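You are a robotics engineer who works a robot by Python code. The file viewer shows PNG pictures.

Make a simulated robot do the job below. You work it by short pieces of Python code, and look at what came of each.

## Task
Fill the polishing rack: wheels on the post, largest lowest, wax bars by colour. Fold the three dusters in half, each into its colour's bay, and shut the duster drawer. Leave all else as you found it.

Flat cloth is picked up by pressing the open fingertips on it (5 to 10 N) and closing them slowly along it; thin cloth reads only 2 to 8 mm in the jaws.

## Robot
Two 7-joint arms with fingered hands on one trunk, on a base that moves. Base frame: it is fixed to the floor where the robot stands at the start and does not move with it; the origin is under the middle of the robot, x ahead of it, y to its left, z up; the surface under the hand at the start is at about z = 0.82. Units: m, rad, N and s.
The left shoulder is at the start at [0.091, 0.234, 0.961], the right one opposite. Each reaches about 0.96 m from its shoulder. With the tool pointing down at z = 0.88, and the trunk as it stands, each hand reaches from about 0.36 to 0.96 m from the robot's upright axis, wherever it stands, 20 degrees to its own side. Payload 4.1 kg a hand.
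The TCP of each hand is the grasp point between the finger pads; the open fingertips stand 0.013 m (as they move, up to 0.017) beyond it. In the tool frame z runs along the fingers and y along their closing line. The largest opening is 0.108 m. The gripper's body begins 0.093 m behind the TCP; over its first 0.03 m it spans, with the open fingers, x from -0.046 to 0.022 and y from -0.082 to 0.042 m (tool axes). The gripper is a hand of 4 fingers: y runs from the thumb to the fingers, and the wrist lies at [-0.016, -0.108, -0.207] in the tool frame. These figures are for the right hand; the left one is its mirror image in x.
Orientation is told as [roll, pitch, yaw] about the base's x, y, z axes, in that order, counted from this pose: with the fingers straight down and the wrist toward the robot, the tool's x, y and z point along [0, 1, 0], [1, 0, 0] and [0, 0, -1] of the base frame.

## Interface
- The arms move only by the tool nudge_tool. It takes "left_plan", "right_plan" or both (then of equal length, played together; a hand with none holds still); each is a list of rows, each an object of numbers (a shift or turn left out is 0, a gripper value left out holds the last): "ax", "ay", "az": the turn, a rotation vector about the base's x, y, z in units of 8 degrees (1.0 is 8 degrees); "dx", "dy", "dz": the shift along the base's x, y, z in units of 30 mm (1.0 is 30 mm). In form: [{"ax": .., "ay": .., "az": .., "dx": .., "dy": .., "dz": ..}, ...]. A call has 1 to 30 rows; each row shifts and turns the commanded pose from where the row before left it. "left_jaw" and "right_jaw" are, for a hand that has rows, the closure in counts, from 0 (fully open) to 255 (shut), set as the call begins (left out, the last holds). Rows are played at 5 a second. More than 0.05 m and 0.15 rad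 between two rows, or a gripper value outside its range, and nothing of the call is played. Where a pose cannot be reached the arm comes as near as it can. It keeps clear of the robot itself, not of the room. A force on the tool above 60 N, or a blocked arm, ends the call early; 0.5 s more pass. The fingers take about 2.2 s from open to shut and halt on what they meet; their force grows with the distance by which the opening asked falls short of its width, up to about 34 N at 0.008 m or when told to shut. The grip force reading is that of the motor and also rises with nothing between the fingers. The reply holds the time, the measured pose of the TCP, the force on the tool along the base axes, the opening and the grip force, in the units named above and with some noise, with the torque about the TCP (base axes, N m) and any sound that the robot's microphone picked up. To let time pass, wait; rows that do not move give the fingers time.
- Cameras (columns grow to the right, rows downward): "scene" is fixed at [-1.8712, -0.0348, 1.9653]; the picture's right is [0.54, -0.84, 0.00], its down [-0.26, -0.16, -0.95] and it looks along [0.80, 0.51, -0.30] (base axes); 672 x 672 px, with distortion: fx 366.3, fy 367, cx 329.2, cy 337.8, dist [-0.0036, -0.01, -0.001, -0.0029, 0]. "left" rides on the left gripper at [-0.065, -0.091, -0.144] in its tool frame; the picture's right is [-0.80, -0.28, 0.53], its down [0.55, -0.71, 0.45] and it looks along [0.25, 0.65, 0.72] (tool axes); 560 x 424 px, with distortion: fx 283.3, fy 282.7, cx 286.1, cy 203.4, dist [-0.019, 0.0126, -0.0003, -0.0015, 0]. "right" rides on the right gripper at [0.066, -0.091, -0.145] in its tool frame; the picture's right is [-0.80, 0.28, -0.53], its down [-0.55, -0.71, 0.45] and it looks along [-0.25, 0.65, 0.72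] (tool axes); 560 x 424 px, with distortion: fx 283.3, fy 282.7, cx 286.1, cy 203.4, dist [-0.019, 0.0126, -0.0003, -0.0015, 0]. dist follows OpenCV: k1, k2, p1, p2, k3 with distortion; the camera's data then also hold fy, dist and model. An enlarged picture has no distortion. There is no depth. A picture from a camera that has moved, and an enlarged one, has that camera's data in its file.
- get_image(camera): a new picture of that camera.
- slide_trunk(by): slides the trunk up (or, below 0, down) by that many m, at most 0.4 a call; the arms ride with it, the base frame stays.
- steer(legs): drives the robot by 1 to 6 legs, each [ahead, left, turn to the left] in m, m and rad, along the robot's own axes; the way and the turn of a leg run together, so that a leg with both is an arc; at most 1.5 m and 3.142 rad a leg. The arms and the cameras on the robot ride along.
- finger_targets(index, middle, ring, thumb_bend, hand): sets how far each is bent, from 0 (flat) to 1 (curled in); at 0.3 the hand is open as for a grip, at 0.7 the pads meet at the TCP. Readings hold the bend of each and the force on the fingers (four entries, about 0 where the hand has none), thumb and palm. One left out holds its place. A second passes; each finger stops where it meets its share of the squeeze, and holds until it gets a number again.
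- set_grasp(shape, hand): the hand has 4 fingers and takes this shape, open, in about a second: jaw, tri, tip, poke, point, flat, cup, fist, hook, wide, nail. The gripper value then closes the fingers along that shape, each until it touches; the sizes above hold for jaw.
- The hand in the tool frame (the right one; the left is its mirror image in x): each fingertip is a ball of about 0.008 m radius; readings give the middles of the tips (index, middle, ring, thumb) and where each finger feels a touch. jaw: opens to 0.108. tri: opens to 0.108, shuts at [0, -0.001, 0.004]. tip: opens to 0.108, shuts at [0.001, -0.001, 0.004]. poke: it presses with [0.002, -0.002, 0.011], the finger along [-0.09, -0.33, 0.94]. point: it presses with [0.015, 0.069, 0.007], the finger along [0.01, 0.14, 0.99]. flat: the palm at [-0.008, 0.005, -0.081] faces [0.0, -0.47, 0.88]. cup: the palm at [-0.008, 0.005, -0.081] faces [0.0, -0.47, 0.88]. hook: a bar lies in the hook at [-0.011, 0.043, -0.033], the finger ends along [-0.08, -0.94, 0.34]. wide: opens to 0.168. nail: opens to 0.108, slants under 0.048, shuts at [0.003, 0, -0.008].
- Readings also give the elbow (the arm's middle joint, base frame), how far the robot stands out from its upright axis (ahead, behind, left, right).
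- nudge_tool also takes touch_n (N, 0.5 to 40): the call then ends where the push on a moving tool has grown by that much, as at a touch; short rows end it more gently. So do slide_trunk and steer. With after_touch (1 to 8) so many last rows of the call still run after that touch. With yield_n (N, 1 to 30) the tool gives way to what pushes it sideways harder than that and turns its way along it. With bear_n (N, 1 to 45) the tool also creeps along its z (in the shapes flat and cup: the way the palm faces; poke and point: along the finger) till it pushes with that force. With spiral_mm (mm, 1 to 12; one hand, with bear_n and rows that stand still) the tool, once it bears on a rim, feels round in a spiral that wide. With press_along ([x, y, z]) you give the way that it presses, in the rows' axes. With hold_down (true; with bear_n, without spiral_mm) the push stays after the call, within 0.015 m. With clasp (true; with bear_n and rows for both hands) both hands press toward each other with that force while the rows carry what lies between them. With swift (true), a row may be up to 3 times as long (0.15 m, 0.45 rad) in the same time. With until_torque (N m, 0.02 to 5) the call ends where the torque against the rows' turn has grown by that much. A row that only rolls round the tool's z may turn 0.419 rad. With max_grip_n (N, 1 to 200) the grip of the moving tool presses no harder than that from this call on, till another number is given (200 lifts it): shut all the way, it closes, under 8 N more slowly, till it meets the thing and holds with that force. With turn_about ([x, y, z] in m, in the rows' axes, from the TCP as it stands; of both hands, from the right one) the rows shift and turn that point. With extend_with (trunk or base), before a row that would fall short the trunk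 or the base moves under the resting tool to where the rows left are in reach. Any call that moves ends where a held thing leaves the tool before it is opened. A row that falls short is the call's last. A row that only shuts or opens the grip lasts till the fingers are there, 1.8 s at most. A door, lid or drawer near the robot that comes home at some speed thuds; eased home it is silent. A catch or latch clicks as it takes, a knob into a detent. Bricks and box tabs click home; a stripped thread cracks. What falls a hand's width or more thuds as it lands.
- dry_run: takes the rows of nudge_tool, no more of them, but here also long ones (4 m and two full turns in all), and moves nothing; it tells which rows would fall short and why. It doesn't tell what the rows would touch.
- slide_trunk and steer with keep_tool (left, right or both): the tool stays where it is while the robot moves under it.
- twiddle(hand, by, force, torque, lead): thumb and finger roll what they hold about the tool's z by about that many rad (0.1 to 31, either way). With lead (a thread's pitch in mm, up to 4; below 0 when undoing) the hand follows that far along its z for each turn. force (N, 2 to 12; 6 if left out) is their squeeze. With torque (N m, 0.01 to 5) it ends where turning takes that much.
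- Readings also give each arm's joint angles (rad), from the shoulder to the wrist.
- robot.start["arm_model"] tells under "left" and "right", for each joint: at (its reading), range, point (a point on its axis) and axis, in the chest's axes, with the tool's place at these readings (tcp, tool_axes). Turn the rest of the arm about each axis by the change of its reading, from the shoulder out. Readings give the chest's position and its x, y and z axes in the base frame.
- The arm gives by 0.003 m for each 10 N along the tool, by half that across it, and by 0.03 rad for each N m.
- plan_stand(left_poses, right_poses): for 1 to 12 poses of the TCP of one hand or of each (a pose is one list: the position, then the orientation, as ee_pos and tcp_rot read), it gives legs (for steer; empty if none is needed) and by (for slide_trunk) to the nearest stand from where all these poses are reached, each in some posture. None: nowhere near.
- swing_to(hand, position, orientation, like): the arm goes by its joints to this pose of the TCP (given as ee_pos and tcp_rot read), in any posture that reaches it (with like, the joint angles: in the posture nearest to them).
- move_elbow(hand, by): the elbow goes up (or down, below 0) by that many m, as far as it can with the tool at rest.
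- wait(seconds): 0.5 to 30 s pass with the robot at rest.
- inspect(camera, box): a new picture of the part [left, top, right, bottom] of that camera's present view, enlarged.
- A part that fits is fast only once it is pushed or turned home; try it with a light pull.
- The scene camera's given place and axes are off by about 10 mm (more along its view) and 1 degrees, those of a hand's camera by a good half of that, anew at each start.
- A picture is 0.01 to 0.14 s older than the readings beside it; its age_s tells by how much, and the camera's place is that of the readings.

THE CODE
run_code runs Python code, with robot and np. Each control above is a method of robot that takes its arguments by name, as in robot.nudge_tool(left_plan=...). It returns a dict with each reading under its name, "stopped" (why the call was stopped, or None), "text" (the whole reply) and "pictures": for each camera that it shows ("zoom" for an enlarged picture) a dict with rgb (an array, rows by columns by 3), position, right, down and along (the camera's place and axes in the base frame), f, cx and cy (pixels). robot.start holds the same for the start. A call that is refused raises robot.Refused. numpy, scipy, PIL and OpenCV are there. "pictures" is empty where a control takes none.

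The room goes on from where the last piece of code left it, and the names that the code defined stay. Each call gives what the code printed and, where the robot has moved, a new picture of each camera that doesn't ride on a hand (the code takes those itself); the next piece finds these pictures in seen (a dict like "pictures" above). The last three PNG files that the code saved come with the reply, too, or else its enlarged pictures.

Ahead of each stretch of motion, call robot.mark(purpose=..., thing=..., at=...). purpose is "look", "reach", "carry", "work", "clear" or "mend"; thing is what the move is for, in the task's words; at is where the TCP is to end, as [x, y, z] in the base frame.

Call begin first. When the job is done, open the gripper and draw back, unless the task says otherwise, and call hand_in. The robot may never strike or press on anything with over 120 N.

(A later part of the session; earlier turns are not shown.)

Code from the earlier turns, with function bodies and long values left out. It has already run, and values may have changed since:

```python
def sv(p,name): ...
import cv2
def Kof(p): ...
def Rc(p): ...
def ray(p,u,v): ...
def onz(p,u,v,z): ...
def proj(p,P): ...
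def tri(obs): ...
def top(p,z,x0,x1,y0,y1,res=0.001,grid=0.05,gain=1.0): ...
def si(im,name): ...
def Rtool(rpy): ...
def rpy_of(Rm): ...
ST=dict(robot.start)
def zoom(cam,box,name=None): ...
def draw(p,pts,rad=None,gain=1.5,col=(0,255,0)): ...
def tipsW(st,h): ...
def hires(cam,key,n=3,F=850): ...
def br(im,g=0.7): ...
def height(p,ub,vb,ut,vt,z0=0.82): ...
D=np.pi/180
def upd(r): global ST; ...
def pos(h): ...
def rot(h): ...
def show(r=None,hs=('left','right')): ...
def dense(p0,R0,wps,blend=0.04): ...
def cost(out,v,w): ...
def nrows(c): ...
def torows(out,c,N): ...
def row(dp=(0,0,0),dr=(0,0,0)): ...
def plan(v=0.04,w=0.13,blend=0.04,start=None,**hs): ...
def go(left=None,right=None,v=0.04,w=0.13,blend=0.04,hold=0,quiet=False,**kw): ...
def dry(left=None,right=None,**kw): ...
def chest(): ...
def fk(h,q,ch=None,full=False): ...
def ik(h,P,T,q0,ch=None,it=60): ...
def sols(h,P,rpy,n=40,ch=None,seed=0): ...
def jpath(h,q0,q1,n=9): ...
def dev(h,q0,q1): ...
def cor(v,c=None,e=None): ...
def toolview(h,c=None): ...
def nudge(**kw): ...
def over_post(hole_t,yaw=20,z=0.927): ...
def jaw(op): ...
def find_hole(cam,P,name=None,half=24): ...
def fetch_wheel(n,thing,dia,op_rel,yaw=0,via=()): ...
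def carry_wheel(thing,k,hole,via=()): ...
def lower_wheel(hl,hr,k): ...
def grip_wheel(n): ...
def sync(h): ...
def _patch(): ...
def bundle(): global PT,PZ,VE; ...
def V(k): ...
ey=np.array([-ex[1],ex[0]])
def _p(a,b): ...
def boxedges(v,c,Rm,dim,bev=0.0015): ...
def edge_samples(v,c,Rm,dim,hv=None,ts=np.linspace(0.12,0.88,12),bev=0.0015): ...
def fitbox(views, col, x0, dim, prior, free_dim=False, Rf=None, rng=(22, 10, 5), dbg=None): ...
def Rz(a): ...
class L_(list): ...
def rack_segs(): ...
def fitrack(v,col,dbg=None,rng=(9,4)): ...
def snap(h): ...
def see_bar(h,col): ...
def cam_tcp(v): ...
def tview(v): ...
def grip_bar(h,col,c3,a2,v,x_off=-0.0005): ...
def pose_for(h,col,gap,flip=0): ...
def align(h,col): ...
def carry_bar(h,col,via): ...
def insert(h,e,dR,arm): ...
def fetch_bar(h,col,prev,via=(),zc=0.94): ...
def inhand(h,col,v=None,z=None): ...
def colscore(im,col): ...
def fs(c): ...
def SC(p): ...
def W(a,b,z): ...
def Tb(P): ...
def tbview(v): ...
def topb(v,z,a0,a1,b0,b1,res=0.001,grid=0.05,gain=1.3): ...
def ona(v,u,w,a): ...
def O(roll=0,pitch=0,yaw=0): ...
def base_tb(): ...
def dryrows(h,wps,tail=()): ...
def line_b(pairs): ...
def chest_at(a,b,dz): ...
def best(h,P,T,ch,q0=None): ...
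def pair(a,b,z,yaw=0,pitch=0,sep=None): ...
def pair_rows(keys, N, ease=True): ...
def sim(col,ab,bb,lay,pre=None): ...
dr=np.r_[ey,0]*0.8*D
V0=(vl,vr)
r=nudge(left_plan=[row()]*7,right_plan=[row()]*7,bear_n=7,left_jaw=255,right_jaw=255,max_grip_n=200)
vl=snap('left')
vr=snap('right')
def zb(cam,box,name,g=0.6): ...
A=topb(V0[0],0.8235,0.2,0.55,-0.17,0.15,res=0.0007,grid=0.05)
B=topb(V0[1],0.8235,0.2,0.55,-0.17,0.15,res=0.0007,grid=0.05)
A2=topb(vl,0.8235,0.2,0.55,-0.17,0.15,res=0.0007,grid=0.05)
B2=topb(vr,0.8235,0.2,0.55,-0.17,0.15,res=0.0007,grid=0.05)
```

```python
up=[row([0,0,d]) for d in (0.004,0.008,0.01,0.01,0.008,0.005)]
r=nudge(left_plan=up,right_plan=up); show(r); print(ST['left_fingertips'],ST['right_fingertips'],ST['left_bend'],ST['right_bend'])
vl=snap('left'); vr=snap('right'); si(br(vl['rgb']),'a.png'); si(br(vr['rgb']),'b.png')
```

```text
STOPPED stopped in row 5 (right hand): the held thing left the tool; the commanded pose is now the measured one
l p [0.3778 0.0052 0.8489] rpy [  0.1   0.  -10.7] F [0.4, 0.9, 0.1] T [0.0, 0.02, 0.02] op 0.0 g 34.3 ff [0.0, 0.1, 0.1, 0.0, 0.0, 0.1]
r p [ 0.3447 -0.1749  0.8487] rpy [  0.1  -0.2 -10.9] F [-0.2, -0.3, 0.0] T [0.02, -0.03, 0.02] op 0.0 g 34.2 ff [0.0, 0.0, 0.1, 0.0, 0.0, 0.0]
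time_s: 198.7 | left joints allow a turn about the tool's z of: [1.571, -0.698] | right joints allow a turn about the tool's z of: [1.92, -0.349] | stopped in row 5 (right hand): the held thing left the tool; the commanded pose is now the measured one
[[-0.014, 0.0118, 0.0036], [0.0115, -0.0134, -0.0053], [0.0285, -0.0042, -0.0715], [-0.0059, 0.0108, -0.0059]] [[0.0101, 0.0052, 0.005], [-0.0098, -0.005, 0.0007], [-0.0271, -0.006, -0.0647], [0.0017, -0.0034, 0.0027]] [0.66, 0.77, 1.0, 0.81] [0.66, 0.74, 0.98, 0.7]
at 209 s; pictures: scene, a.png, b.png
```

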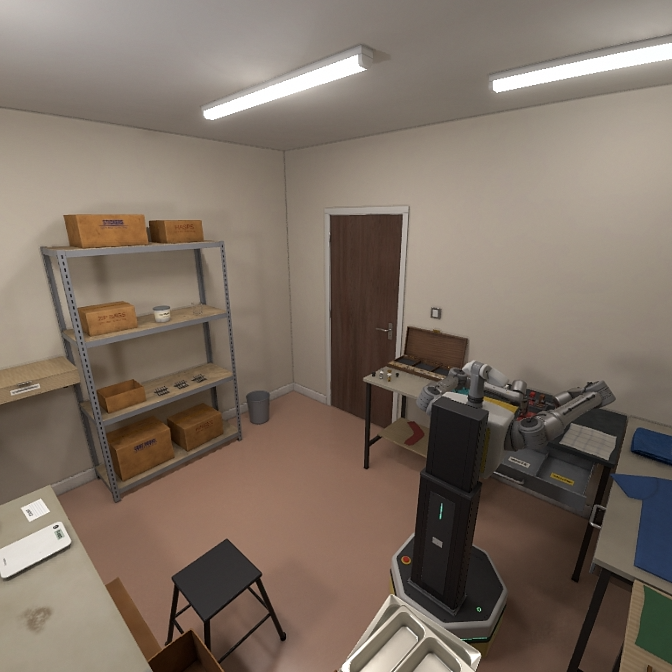

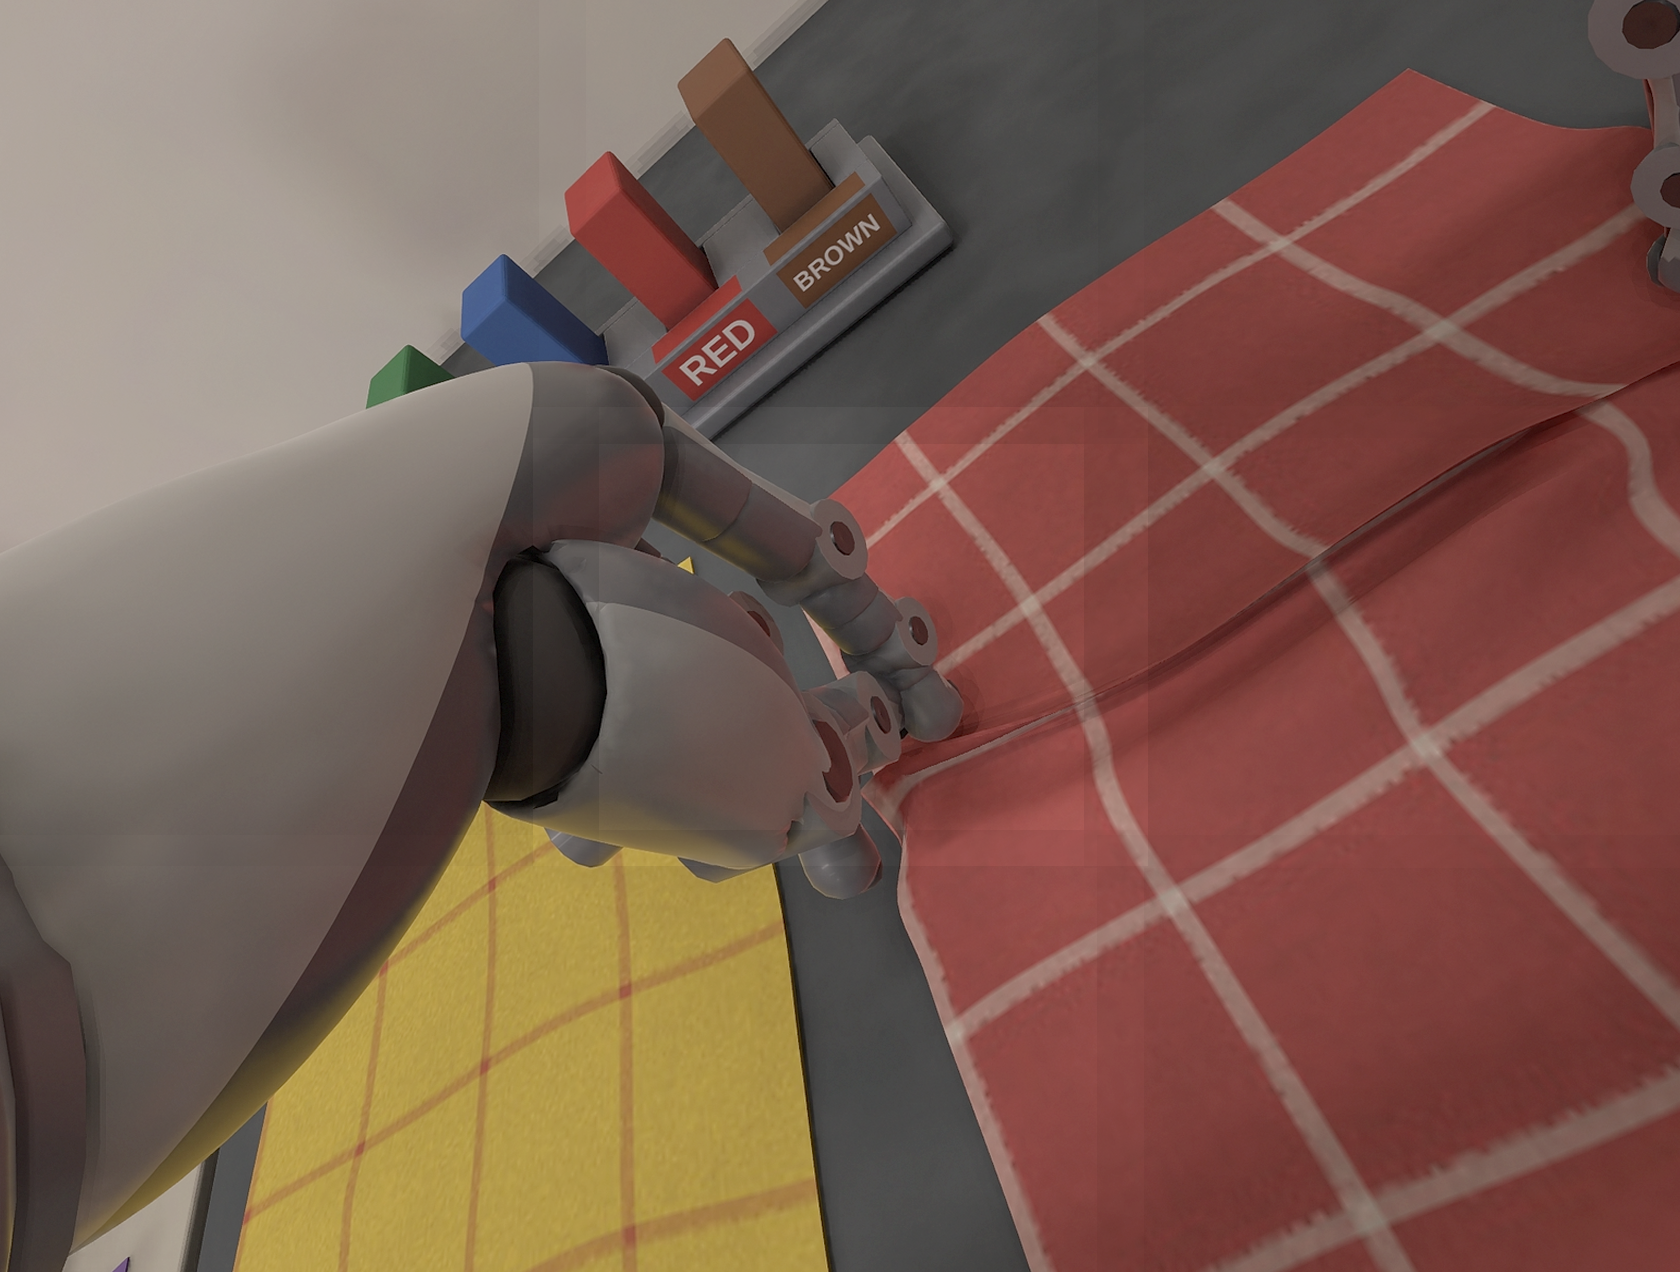

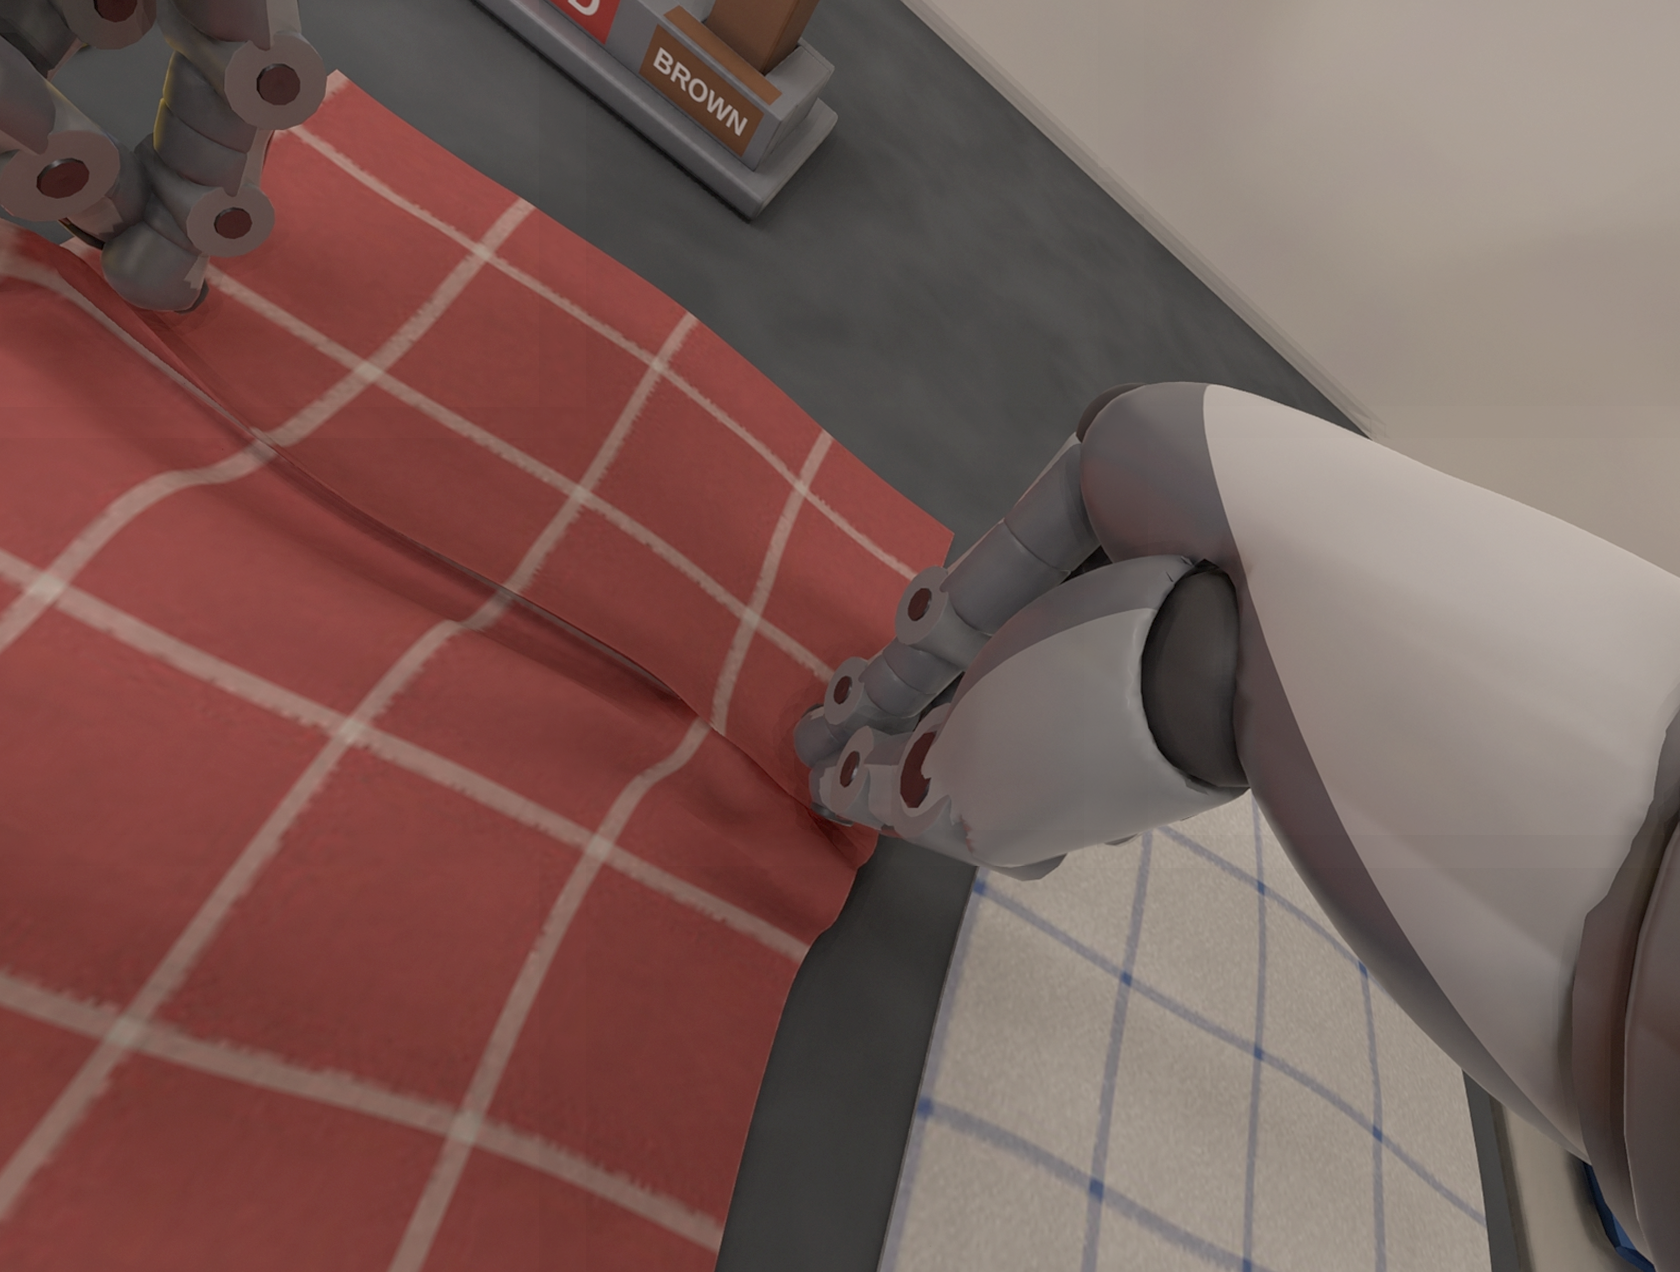

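```python
tl,tr=tbview(vl),tbview(vr)
for n,a,b in [('s1 a',(938,486),(486,253)),('s1 b',(1087,359),(657,365)),('s1 c',(1280,244),(802,491)),('s2 a',(1030,605),(370,371)),('s2 b',(1212,467),(582,494)),('s2 c',(1444,329),(750,615)),('crease a',(1087,700),(268,443)),('crease b',(1318,560),(510,594)),('crease c',(1608,392),(716,727)),('s4 a',(1175,900),(45,590)),('s4 b',(1425,747),(348,731))]:
    print(n,tri([(tl,*a),(tr,*b)]))
zb('right',[0,60,180,200],'a.png'); zb('left',[270,200,400,320],'b.png')
p=zoom('scene',[505,385,565,445],'c.png')
```

```text
s1 a (array([0.458 , 0.0366, 0.8268]), [0.0001, 0.0001])
s1 b (array([ 0.4573, -0.0155,  0.8321]), [0.0007, 0.0007])
s1 c (array([ 0.4549, -0.0689,  0.8274]), [0.0005, 0.0005])
s2 a (array([0.4019, 0.0308, 0.8299]), [0.0003, 0.0003])
s2 b (array([ 0.4073, -0.0209,  0.8285]), [0.0004, 0.0004])
s2 c (array([ 0.3999, -0.0706,  0.8343]), [0.0, 0.0])
crease a (array([0.369 , 0.0299, 0.8359]), [0.0002, 0.0002])
crease b (array([ 0.3698, -0.0225,  0.8339]), [0.0003, 0.0003])
crease c (array([ 0.3653, -0.0743,  0.8394]), [0.0003, 0.0003])
s4 a (array([0.3264, 0.0349, 0.8326]), [0.0006, 0.0006])
s4 b (array([ 0.33  , -0.0149,  0.8312]), [0.0006, 0.0006])
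at 213 s; pictures: a.png, b.png, c.png
```

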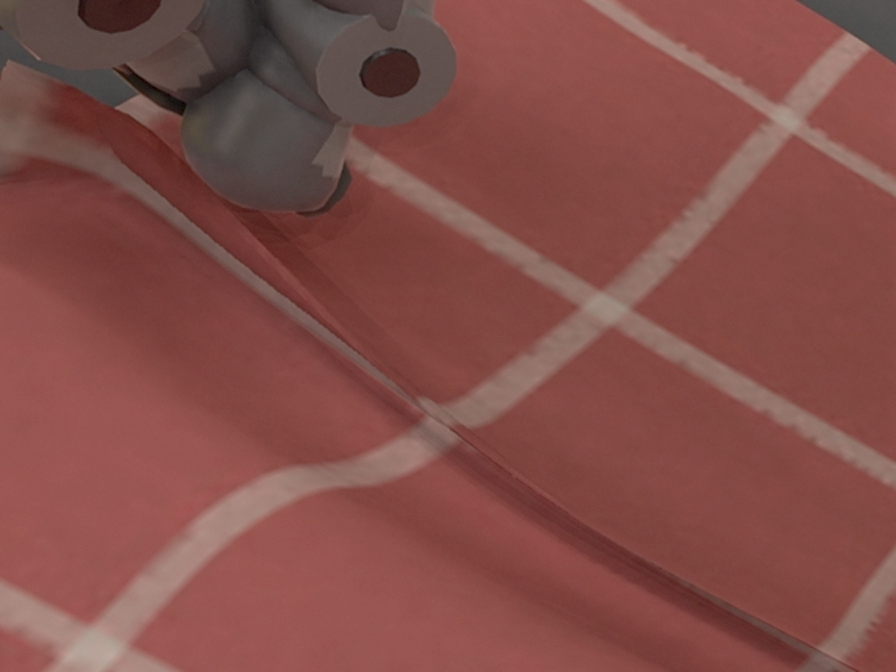

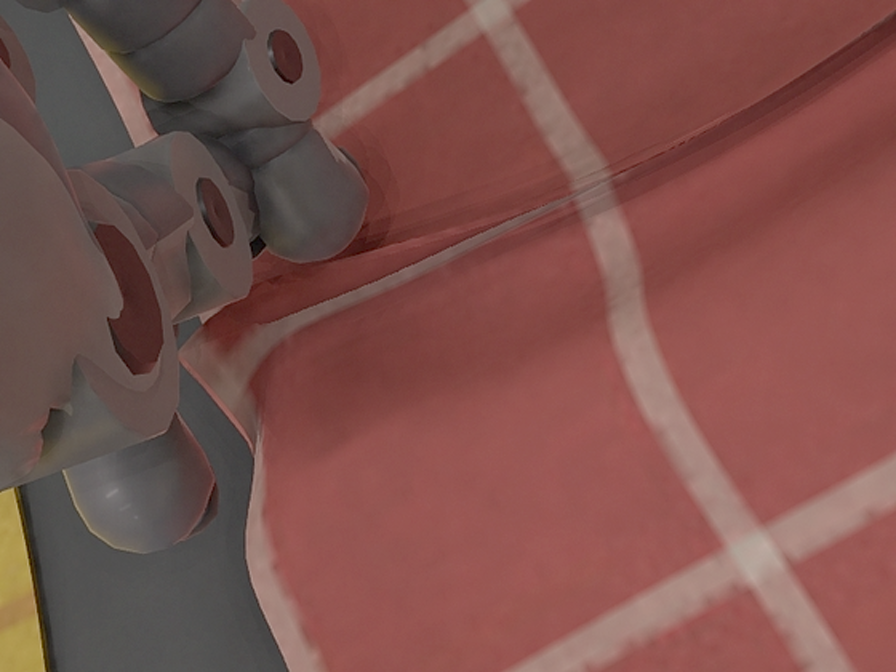

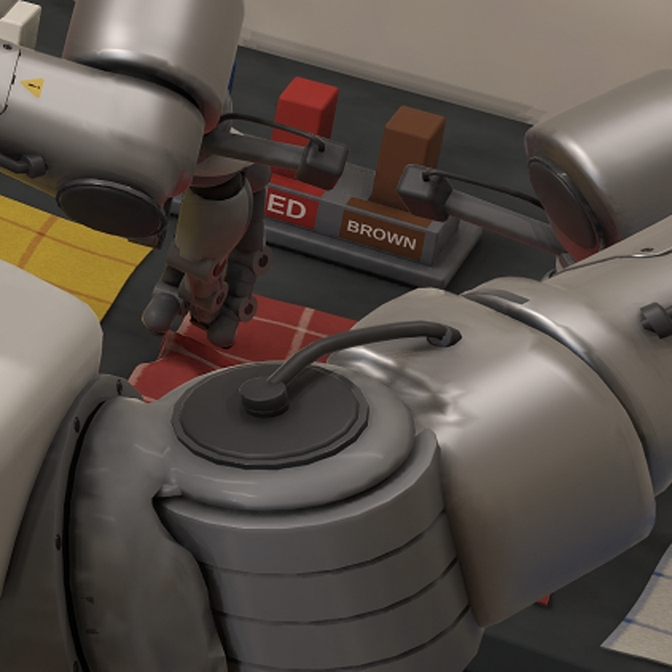

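```python
robot.mark(purpose='mend',thing='red duster',at=W(0.366,-0.016,0.833).tolist())
r=nudge(left_plan=[row([0,0,0.004])]+[row()]*5,right_plan=[row([0,0,0.004])]+[row()]*5,left_jaw=jaw(0.062),right_jaw=jaw(0.062),max_grip_n=7); show(r); print(ST['left_fingertips'],ST['right_fingertips'])
SEP=0.09
l,r_=pair(0.366,-0.017,0.837,0,-0.3)
d=dry(left=[l],right=[r_])
if 'every row' in d['text']:
    r=go(left=[l],right=[r_],v=0.01,quiet=True)
    r=nudge(left_plan=[row()]*4,right_plan=[row()]*4,bear_n=6); show(r)
    r=nudge(left_plan=[row()]*7,right_plan=[row()]*7,bear_n=6,left_jaw=jaw(0.032),right_jaw=jaw(0.032)); show(r); print(ST['left_fingertips'],ST['right_fingertips'])
    vl=snap('left'); vr=snap('right'); si(br(vl['rgb']),'a.png'); si(br(vr['rgb']),'b.png')
```

```text
l p [0.3779 0.006  0.8535] rpy [  0.1  -0.  -10.7] F [0.9, 0.0, 0.6] T [-0.01, -0.03, -0.01] op 0.0635 g 0.1 ff [0.0, 0.1, 0.1, 0.1, 0.0, 0.1]
r p [ 0.3442 -0.1754  0.854 ] rpy [  0.1  -0.2 -10.8] F [-0.2, 0.4, 0.7] T [-0.01, -0.02, -0.02] op 0.0644 g 0.1 ff [0.0, 0.0, 0.0, 0.0, 0.0, 0.0]
time_s: 214.4 | left joints allow a turn about the tool's z of: [1.571, -0.698] | right joints allow a turn about the tool's z of: [1.92, -0.349]
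[[-0.0098, 0.039, 0.0038], [0.0093, 0.0392, 0.0033], [0.027, -0.0073, -0.0596], [0.0034, -0.0405, 0.0032]] [[0.0086, 0.0401, 0.0049], [-0.0094, 0.0394, 0.0055], [-0.0261, -0.0078, -0.0604], [-0.0042, -0.0396, 0.003]]
1 every row is in reach
left fingertips at the last pose, as now bent (base frame): [[0.41, -0.013, 0.833], [0.414, 0.005, 0.833], [0.37, 0.032, 0.897], [0.334, 0.015, 0.834]]
right fingertips at the last pose, as now bent (base frame): [[0.38, -0.172, 0.832], [0.377, -0.189, 0.832], [0.326, -0.198, 0.896], [0.299, -0.169, 0.833]]
l p [0.374  0.0022 0.8326] rpy [ -0.1  -0.7 -10.8] F [0.1, -0.8, 6.5] T [-0.02, -0.09, -0.02] op 0.0638 g 0.0 ff [0.0, 0.0, 0.1, 0.1, 0.1, 0.0]
r p [ 0.34   -0.1723  0.8332] rpy [  0.1  -0.5 -10.7] F [-0.3, 1.1, 7.9] T [-0.03, 0.01, 0.09] op 0.065 g 0.0 ff [0.1, 0.0, 0.0, 0.0, 0.1, 0.0]
time_s: 216.6 | left joints allow a turn about the tool's z of: [1.571, -0.524] | right joints allow a turn about the tool's z of: [1.92, -0.349]
l p [0.3744 0.0023 0.8322] rpy [ -0.2  -0.7 -10.8] F [1.5, -2.0, 5.4] T [-0.08, -0.11, -0.02] op 0.0315 g 3.1 ff [0.0, 0.0, 0.0, 0.0, 0.0, 0.1]
r p [ 0.342  -0.1723  0.8329] rpy [  0.1  -0.6 -10.9] F [1.6, 0.7, 4.5] T [-0.02, -0.02, 0.02] op 0.0282 g 1.5 ff [0.1, 0.0, 0.0, 0.1, 0.0, 0.1]
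time_s: 218.5 | left joints allow a turn about the tool's z of: [1.571, -0.524] | right joints allow a turn about the tool's z of: [1.92, -0.349]
[[-0.0086, 0.0185, 0.0041], [0.0095, 0.0219, 0.0028], [0.0268, -0.007, -0.0694], [0.0008, -0.0193, 0.002]] [[0.0097, 0.0211, 0.0038], [-0.0089, 0.019, 0.0028], [-0.0273, -0.0076, -0.0686], [-0.0007, -0.0204, 0.0025]]
at 219 s; pictures: scene, a.png, b.png
```

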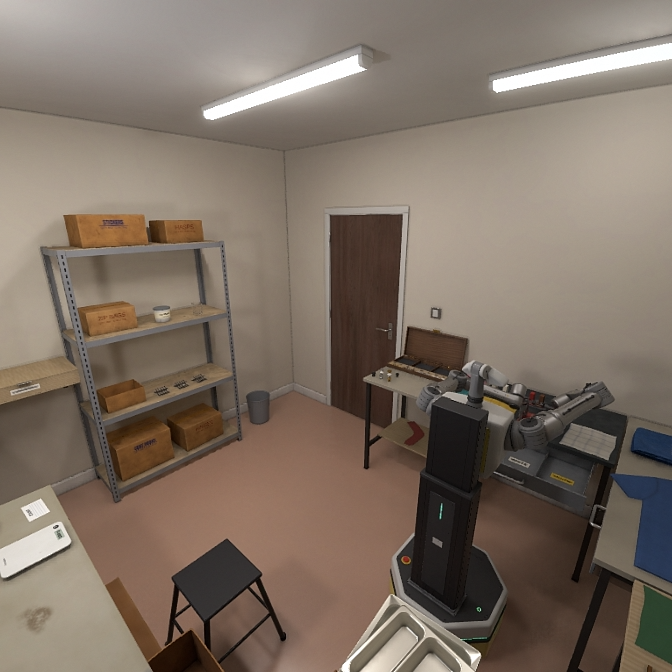

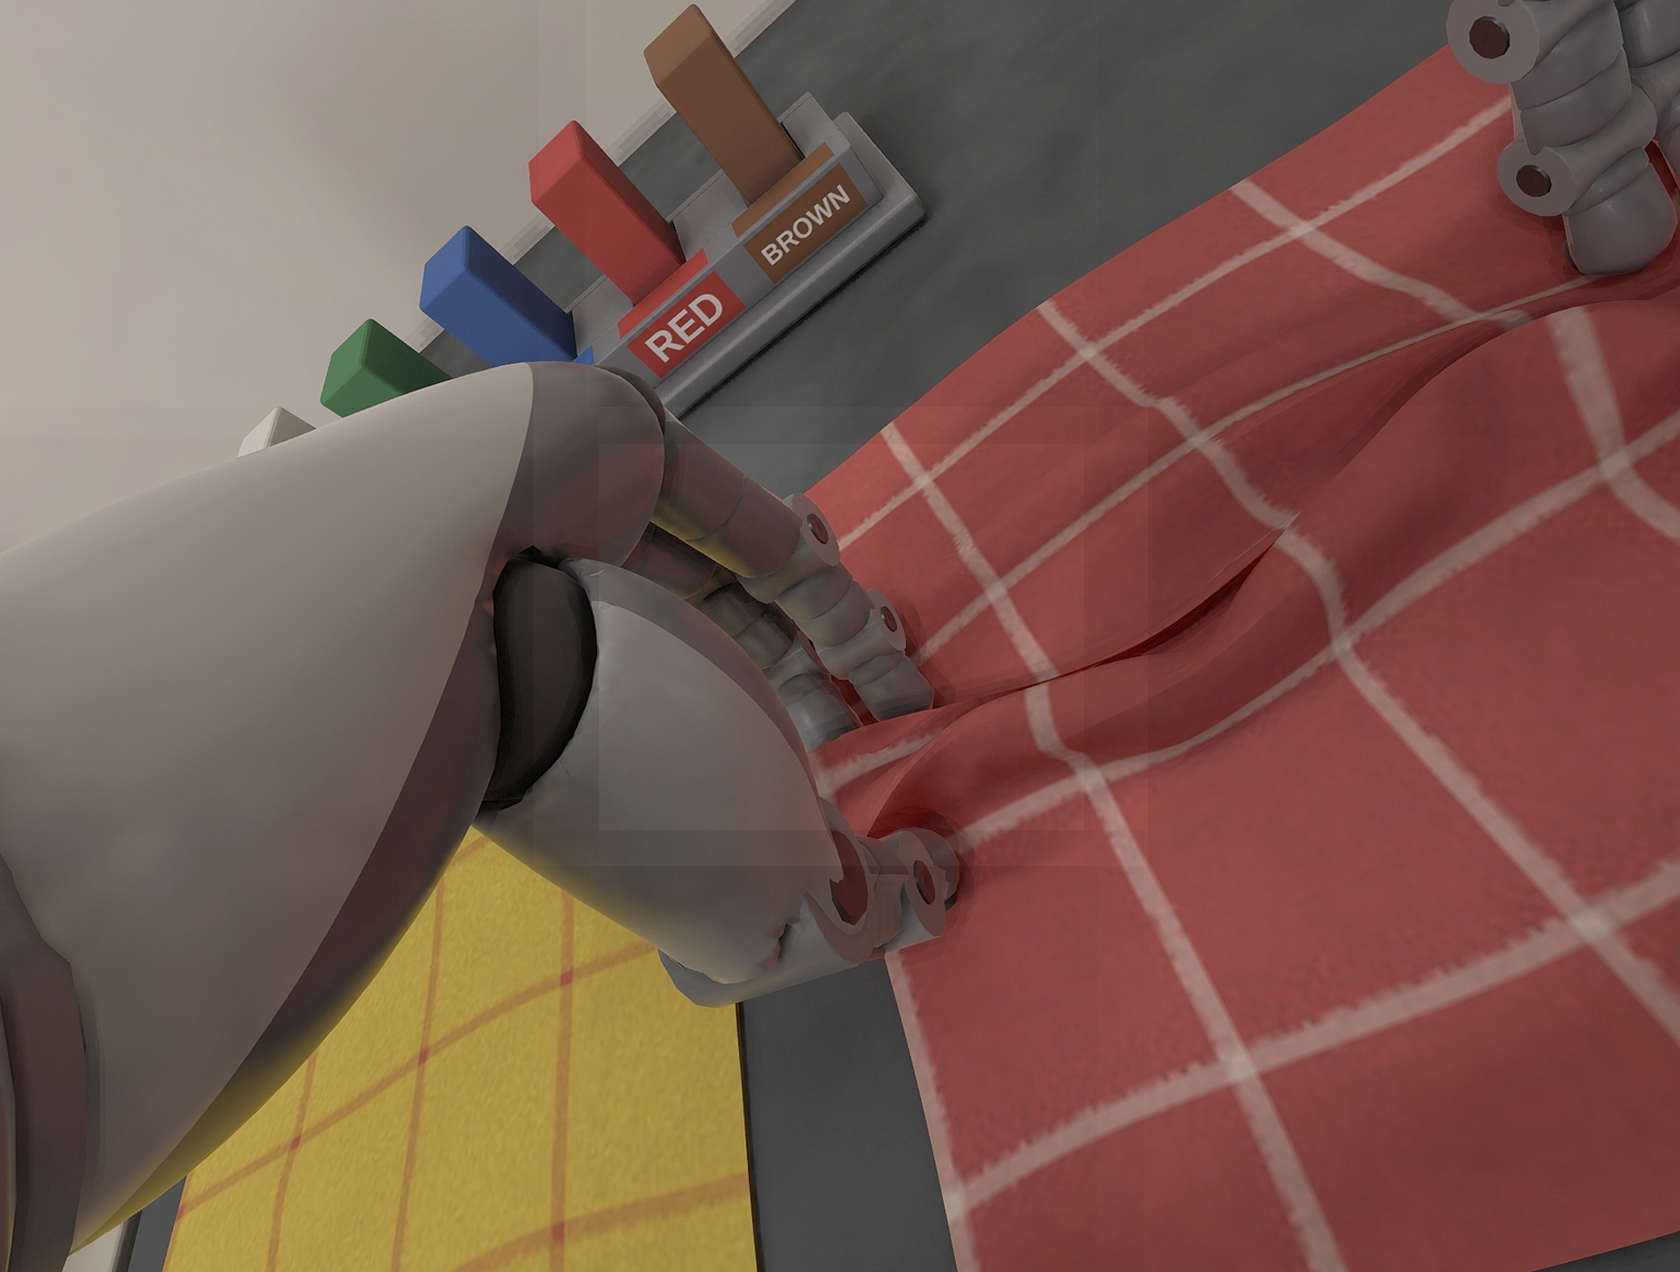

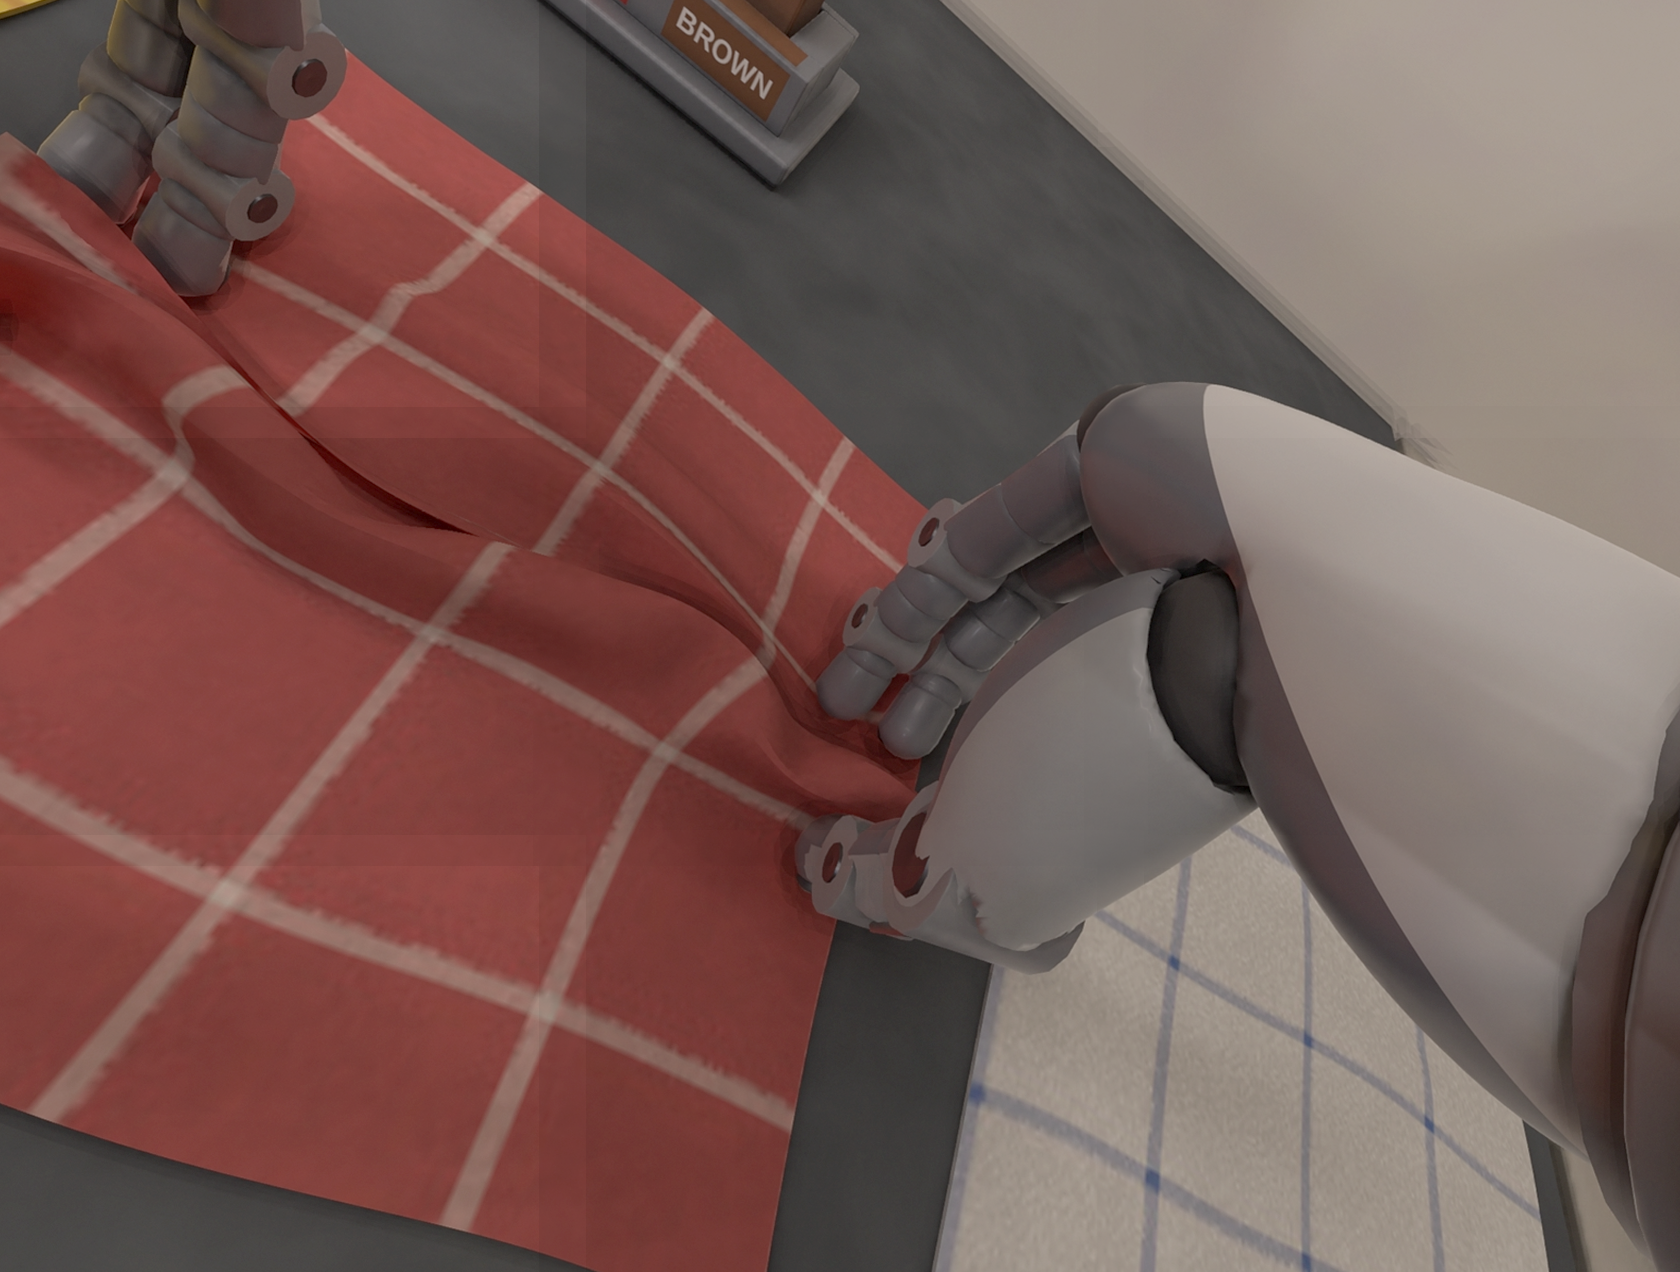

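```python
r=nudge(left_plan=[row()]*10,right_plan=[row()]*10,bear_n=5,left_jaw=255,right_jaw=255); show(r); print(ST['left_fingertips'],ST['right_fingertips'],ST['left_bend'],ST['right_bend'])
vl=snap('left'); vr=snap('right'); si(br(vl['rgb']),'a.png'); si(br(vr['rgb']),'b.png')
```

```text
l p [0.3752 0.0023 0.833 ] rpy [ -0.4  -0.6 -10.6] F [3.3, -1.2, 5.6] T [-0.05, -0.05, 0.05] op 0.009 g 7.1 ff [0.0, 0.0, 0.0, 0.0, 0.0, 0.0]
r p [ 0.3418 -0.1725  0.8331] rpy [  0.1  -0.5 -10.9] F [2.0, -1.0, 4.9] T [0.01, -0.04, -0.02] op 0.008 g 7.1 ff [0.1, 0.0, 0.1, 0.1, 0.1, 0.0]
time_s: 221.4 | left joints allow a turn about the tool's z of: [1.571, -0.524] | right joints allow a turn about the tool's z of: [1.92, -0.349]
[[-0.0096, 0.0084, 0.0038], [0.0087, 0.0103, 0.002], [0.0275, -0.0041, -0.0715], [-0.0011, -0.008, 0.0009]] [[0.0096, 0.0096, 0.0039], [-0.0087, 0.0068, 0.0027], [-0.026, -0.0048, -0.0711], [0.0016, -0.01, 0.0025]] [0.69, 0.7, 1.0, 0.66] [0.68, 0.7, 1.0, 0.66]
at 221 s; pictures: scene, a.png, b.png
```

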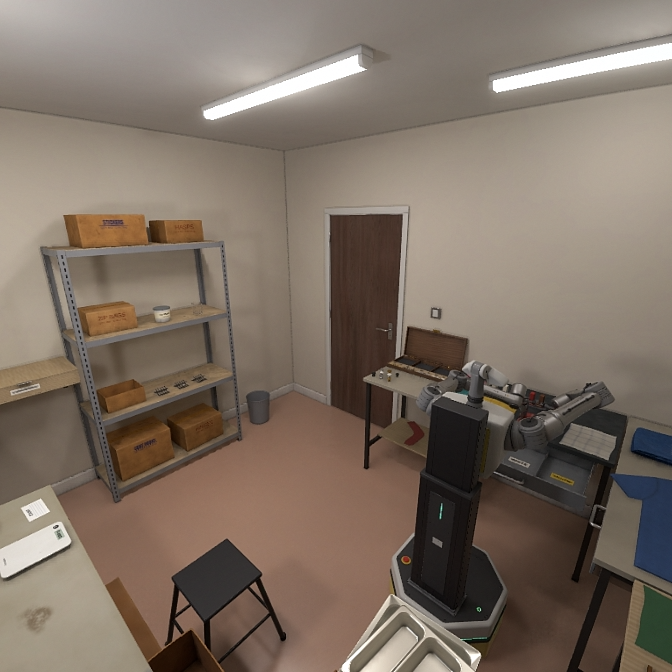

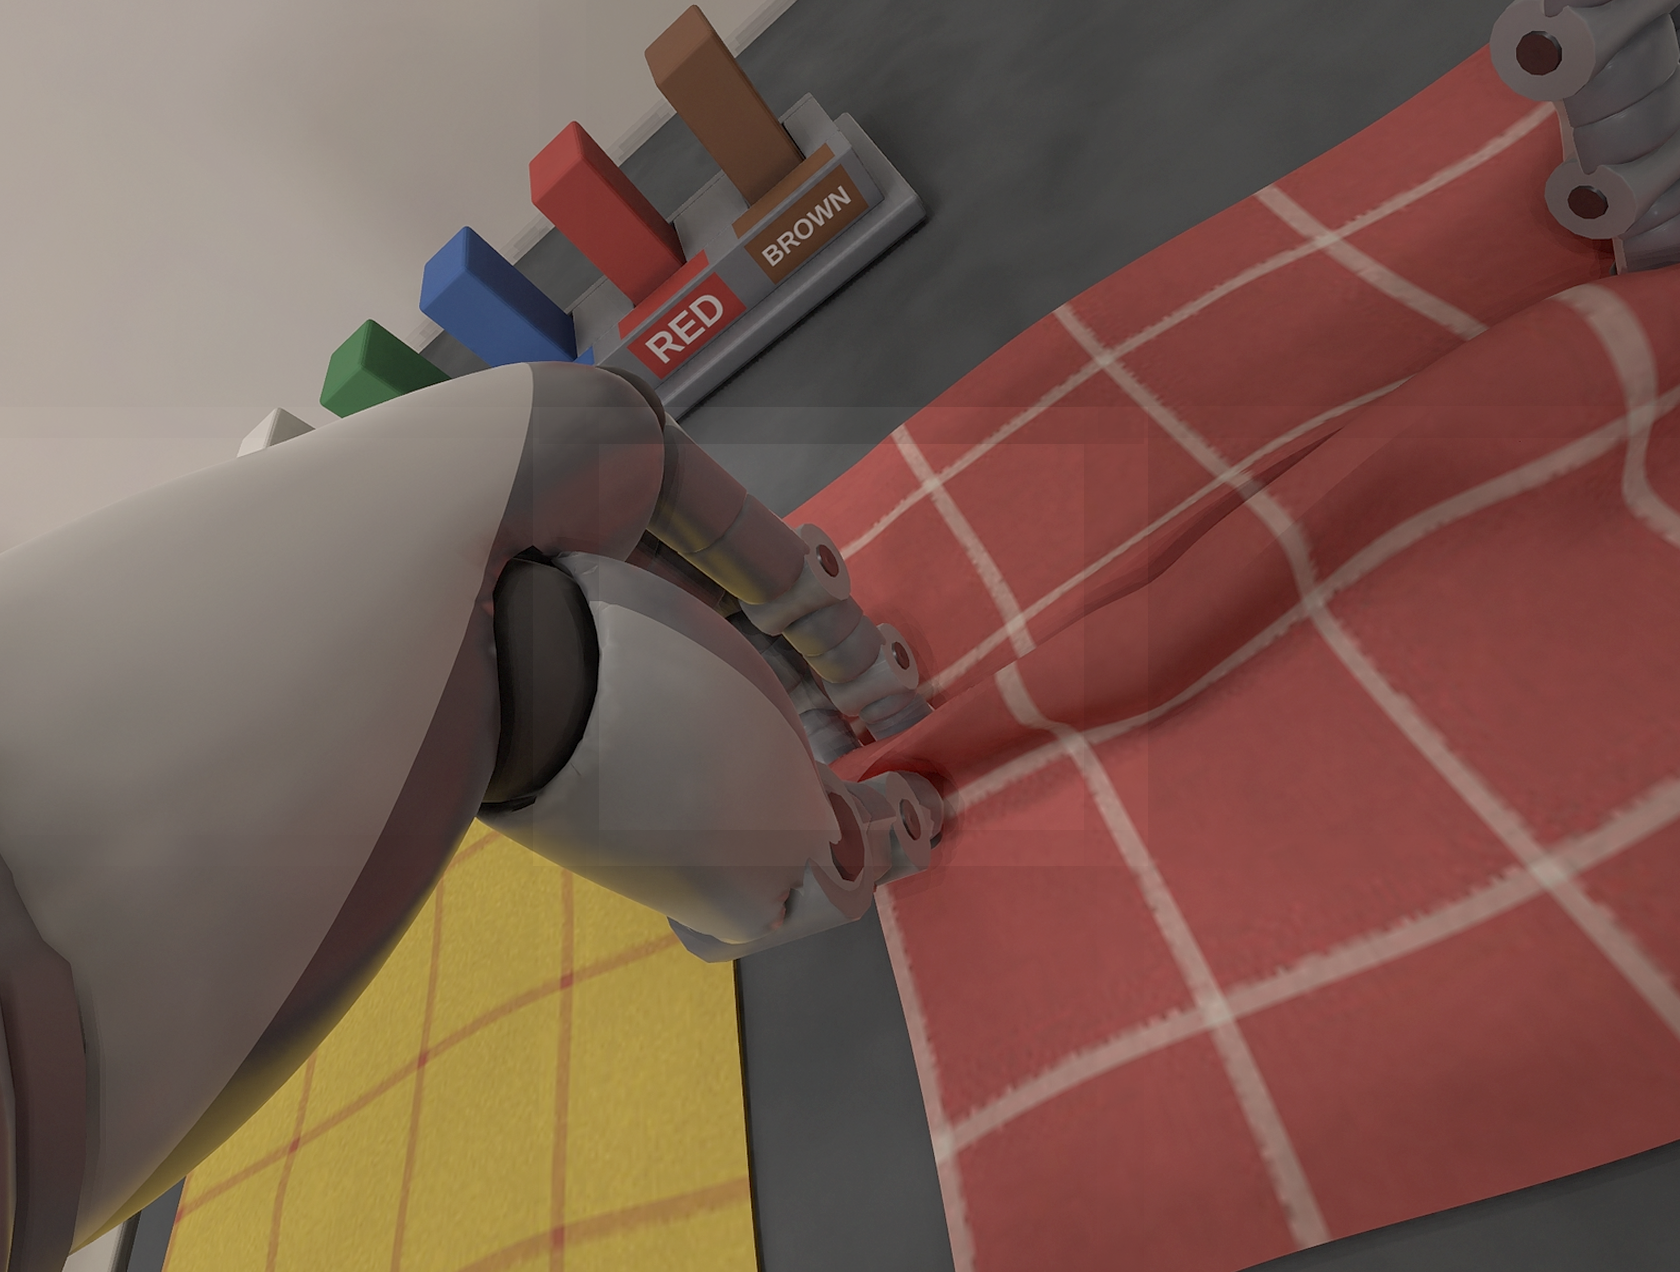

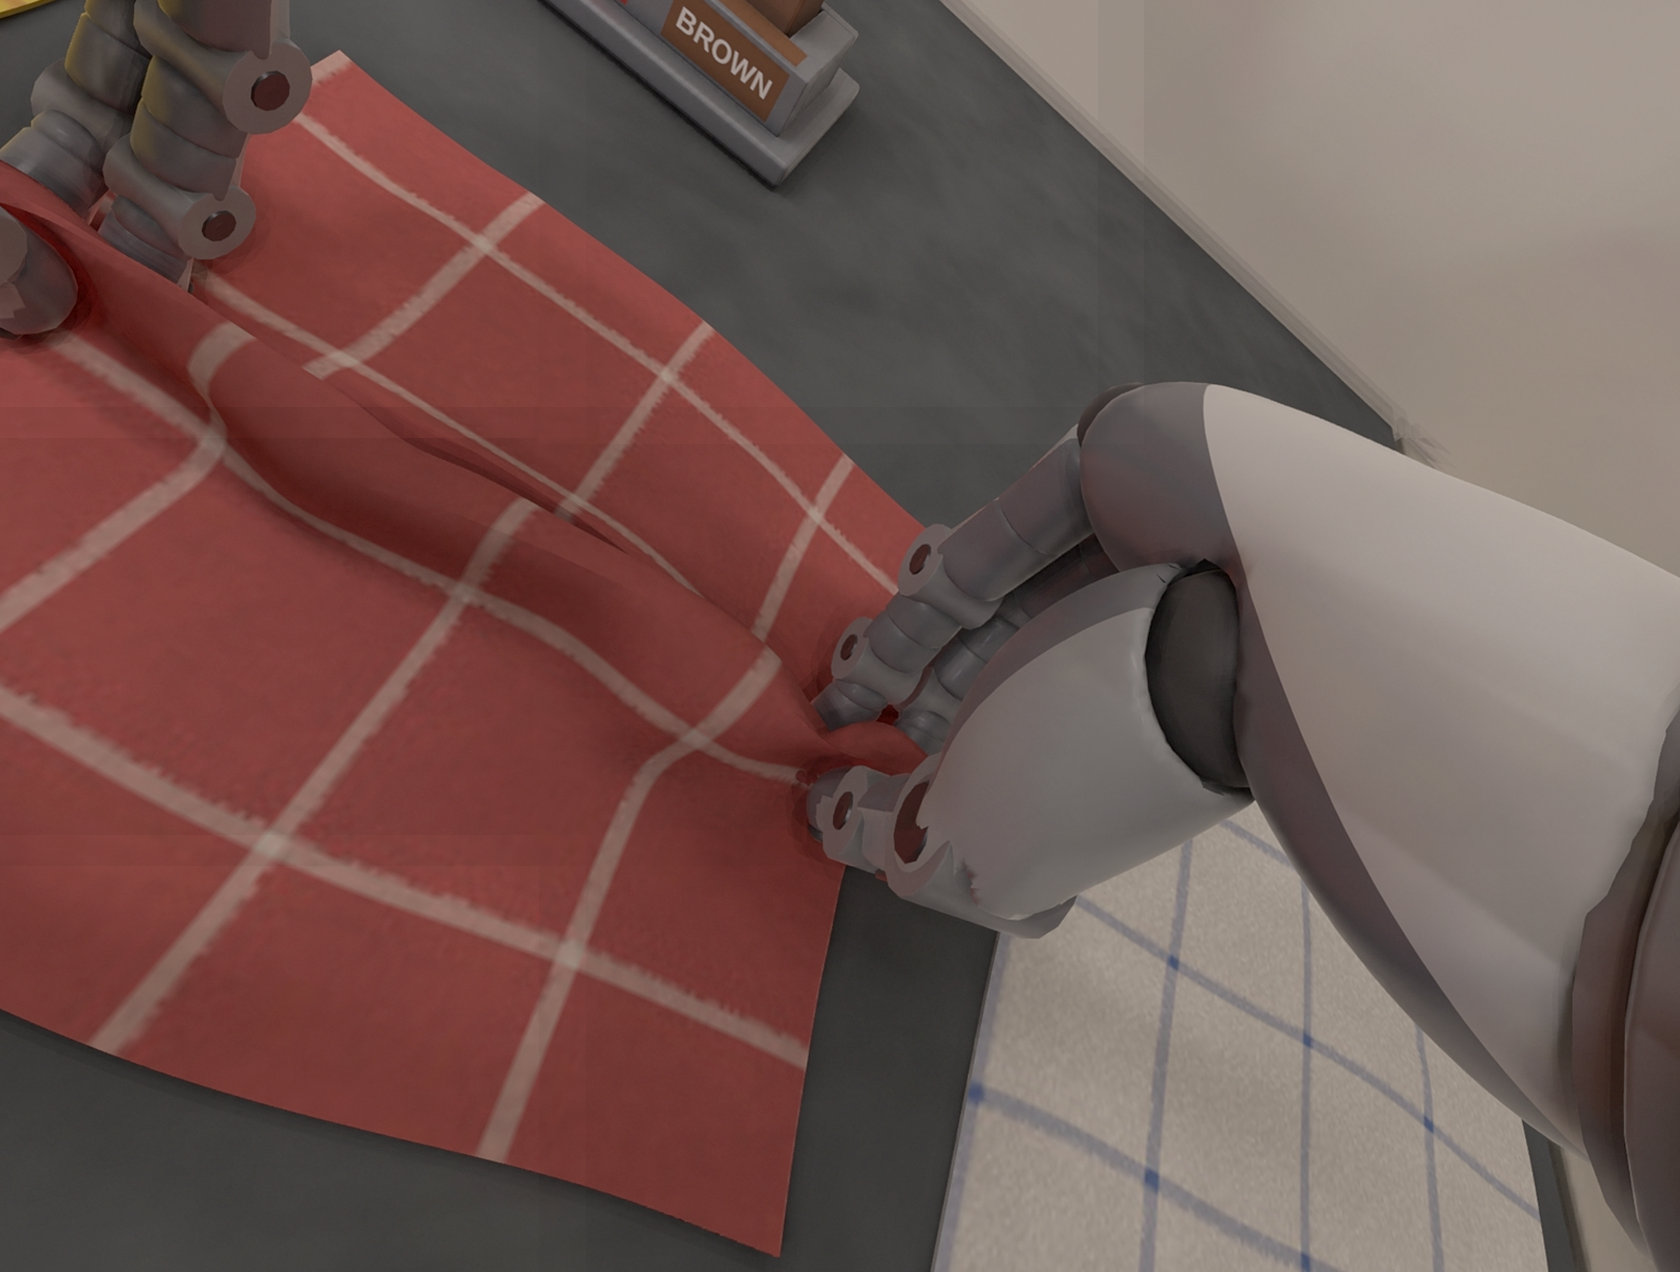

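```python
robot.mark(purpose='work',thing='red duster',at=W(0.366,-0.017,0.945).tolist())
up=[row([0,0,d]) for d in (0.003,0.005,0.008,0.01,0.012,0.012,0.012,0.012,0.012,0.012,0.008,0.004)]
r=nudge(left_plan=up,right_plan=up); show(r); print(ST['left_fingertips'],ST['right_fingertips'])
vl=snap('left'); vr=snap('right'); si(br(vl['rgb']),'a.png'); si(br(vr['rgb']),'b.png')
```

```text
l p [0.3727 0.0032 0.9396] rpy [ -0.2  -0.3 -10.7] F [0.7, 0.0, 0.6] T [-0.01, 0.02, 0.03] op 0.0029 g 7.3 ff [0.1, 0.0, 0.1, 0.0, 0.1, 0.1]
r p [ 0.3384 -0.1742  0.94  ] rpy [  0.1  -0.2 -10.8] F [0.5, 0.7, 0.4] T [0.0, 0.0, -0.02] op 0.0018 g 7.3 ff [0.0, 0.0, 0.1, 0.0, 0.1, 0.0]
time_s: 224.3 | left joints allow a turn about the tool's z of: [1.571, -0.524] | right joints allow a turn about the tool's z of: [1.92, -0.349]
[[-0.0095, 0.0057, 0.0047], [0.0093, 0.0083, 0.0046], [0.0275, -0.0041, -0.0715], [-0.0006, -0.0085, 0.0024]] [[0.0087, 0.0059, 0.0043], [-0.0097, 0.006, 0.0038], [-0.026, -0.0048, -0.0711], [0.0007, -0.0111, 0.0031]]
at 227 s; pictures: scene, a.png, b.png
```

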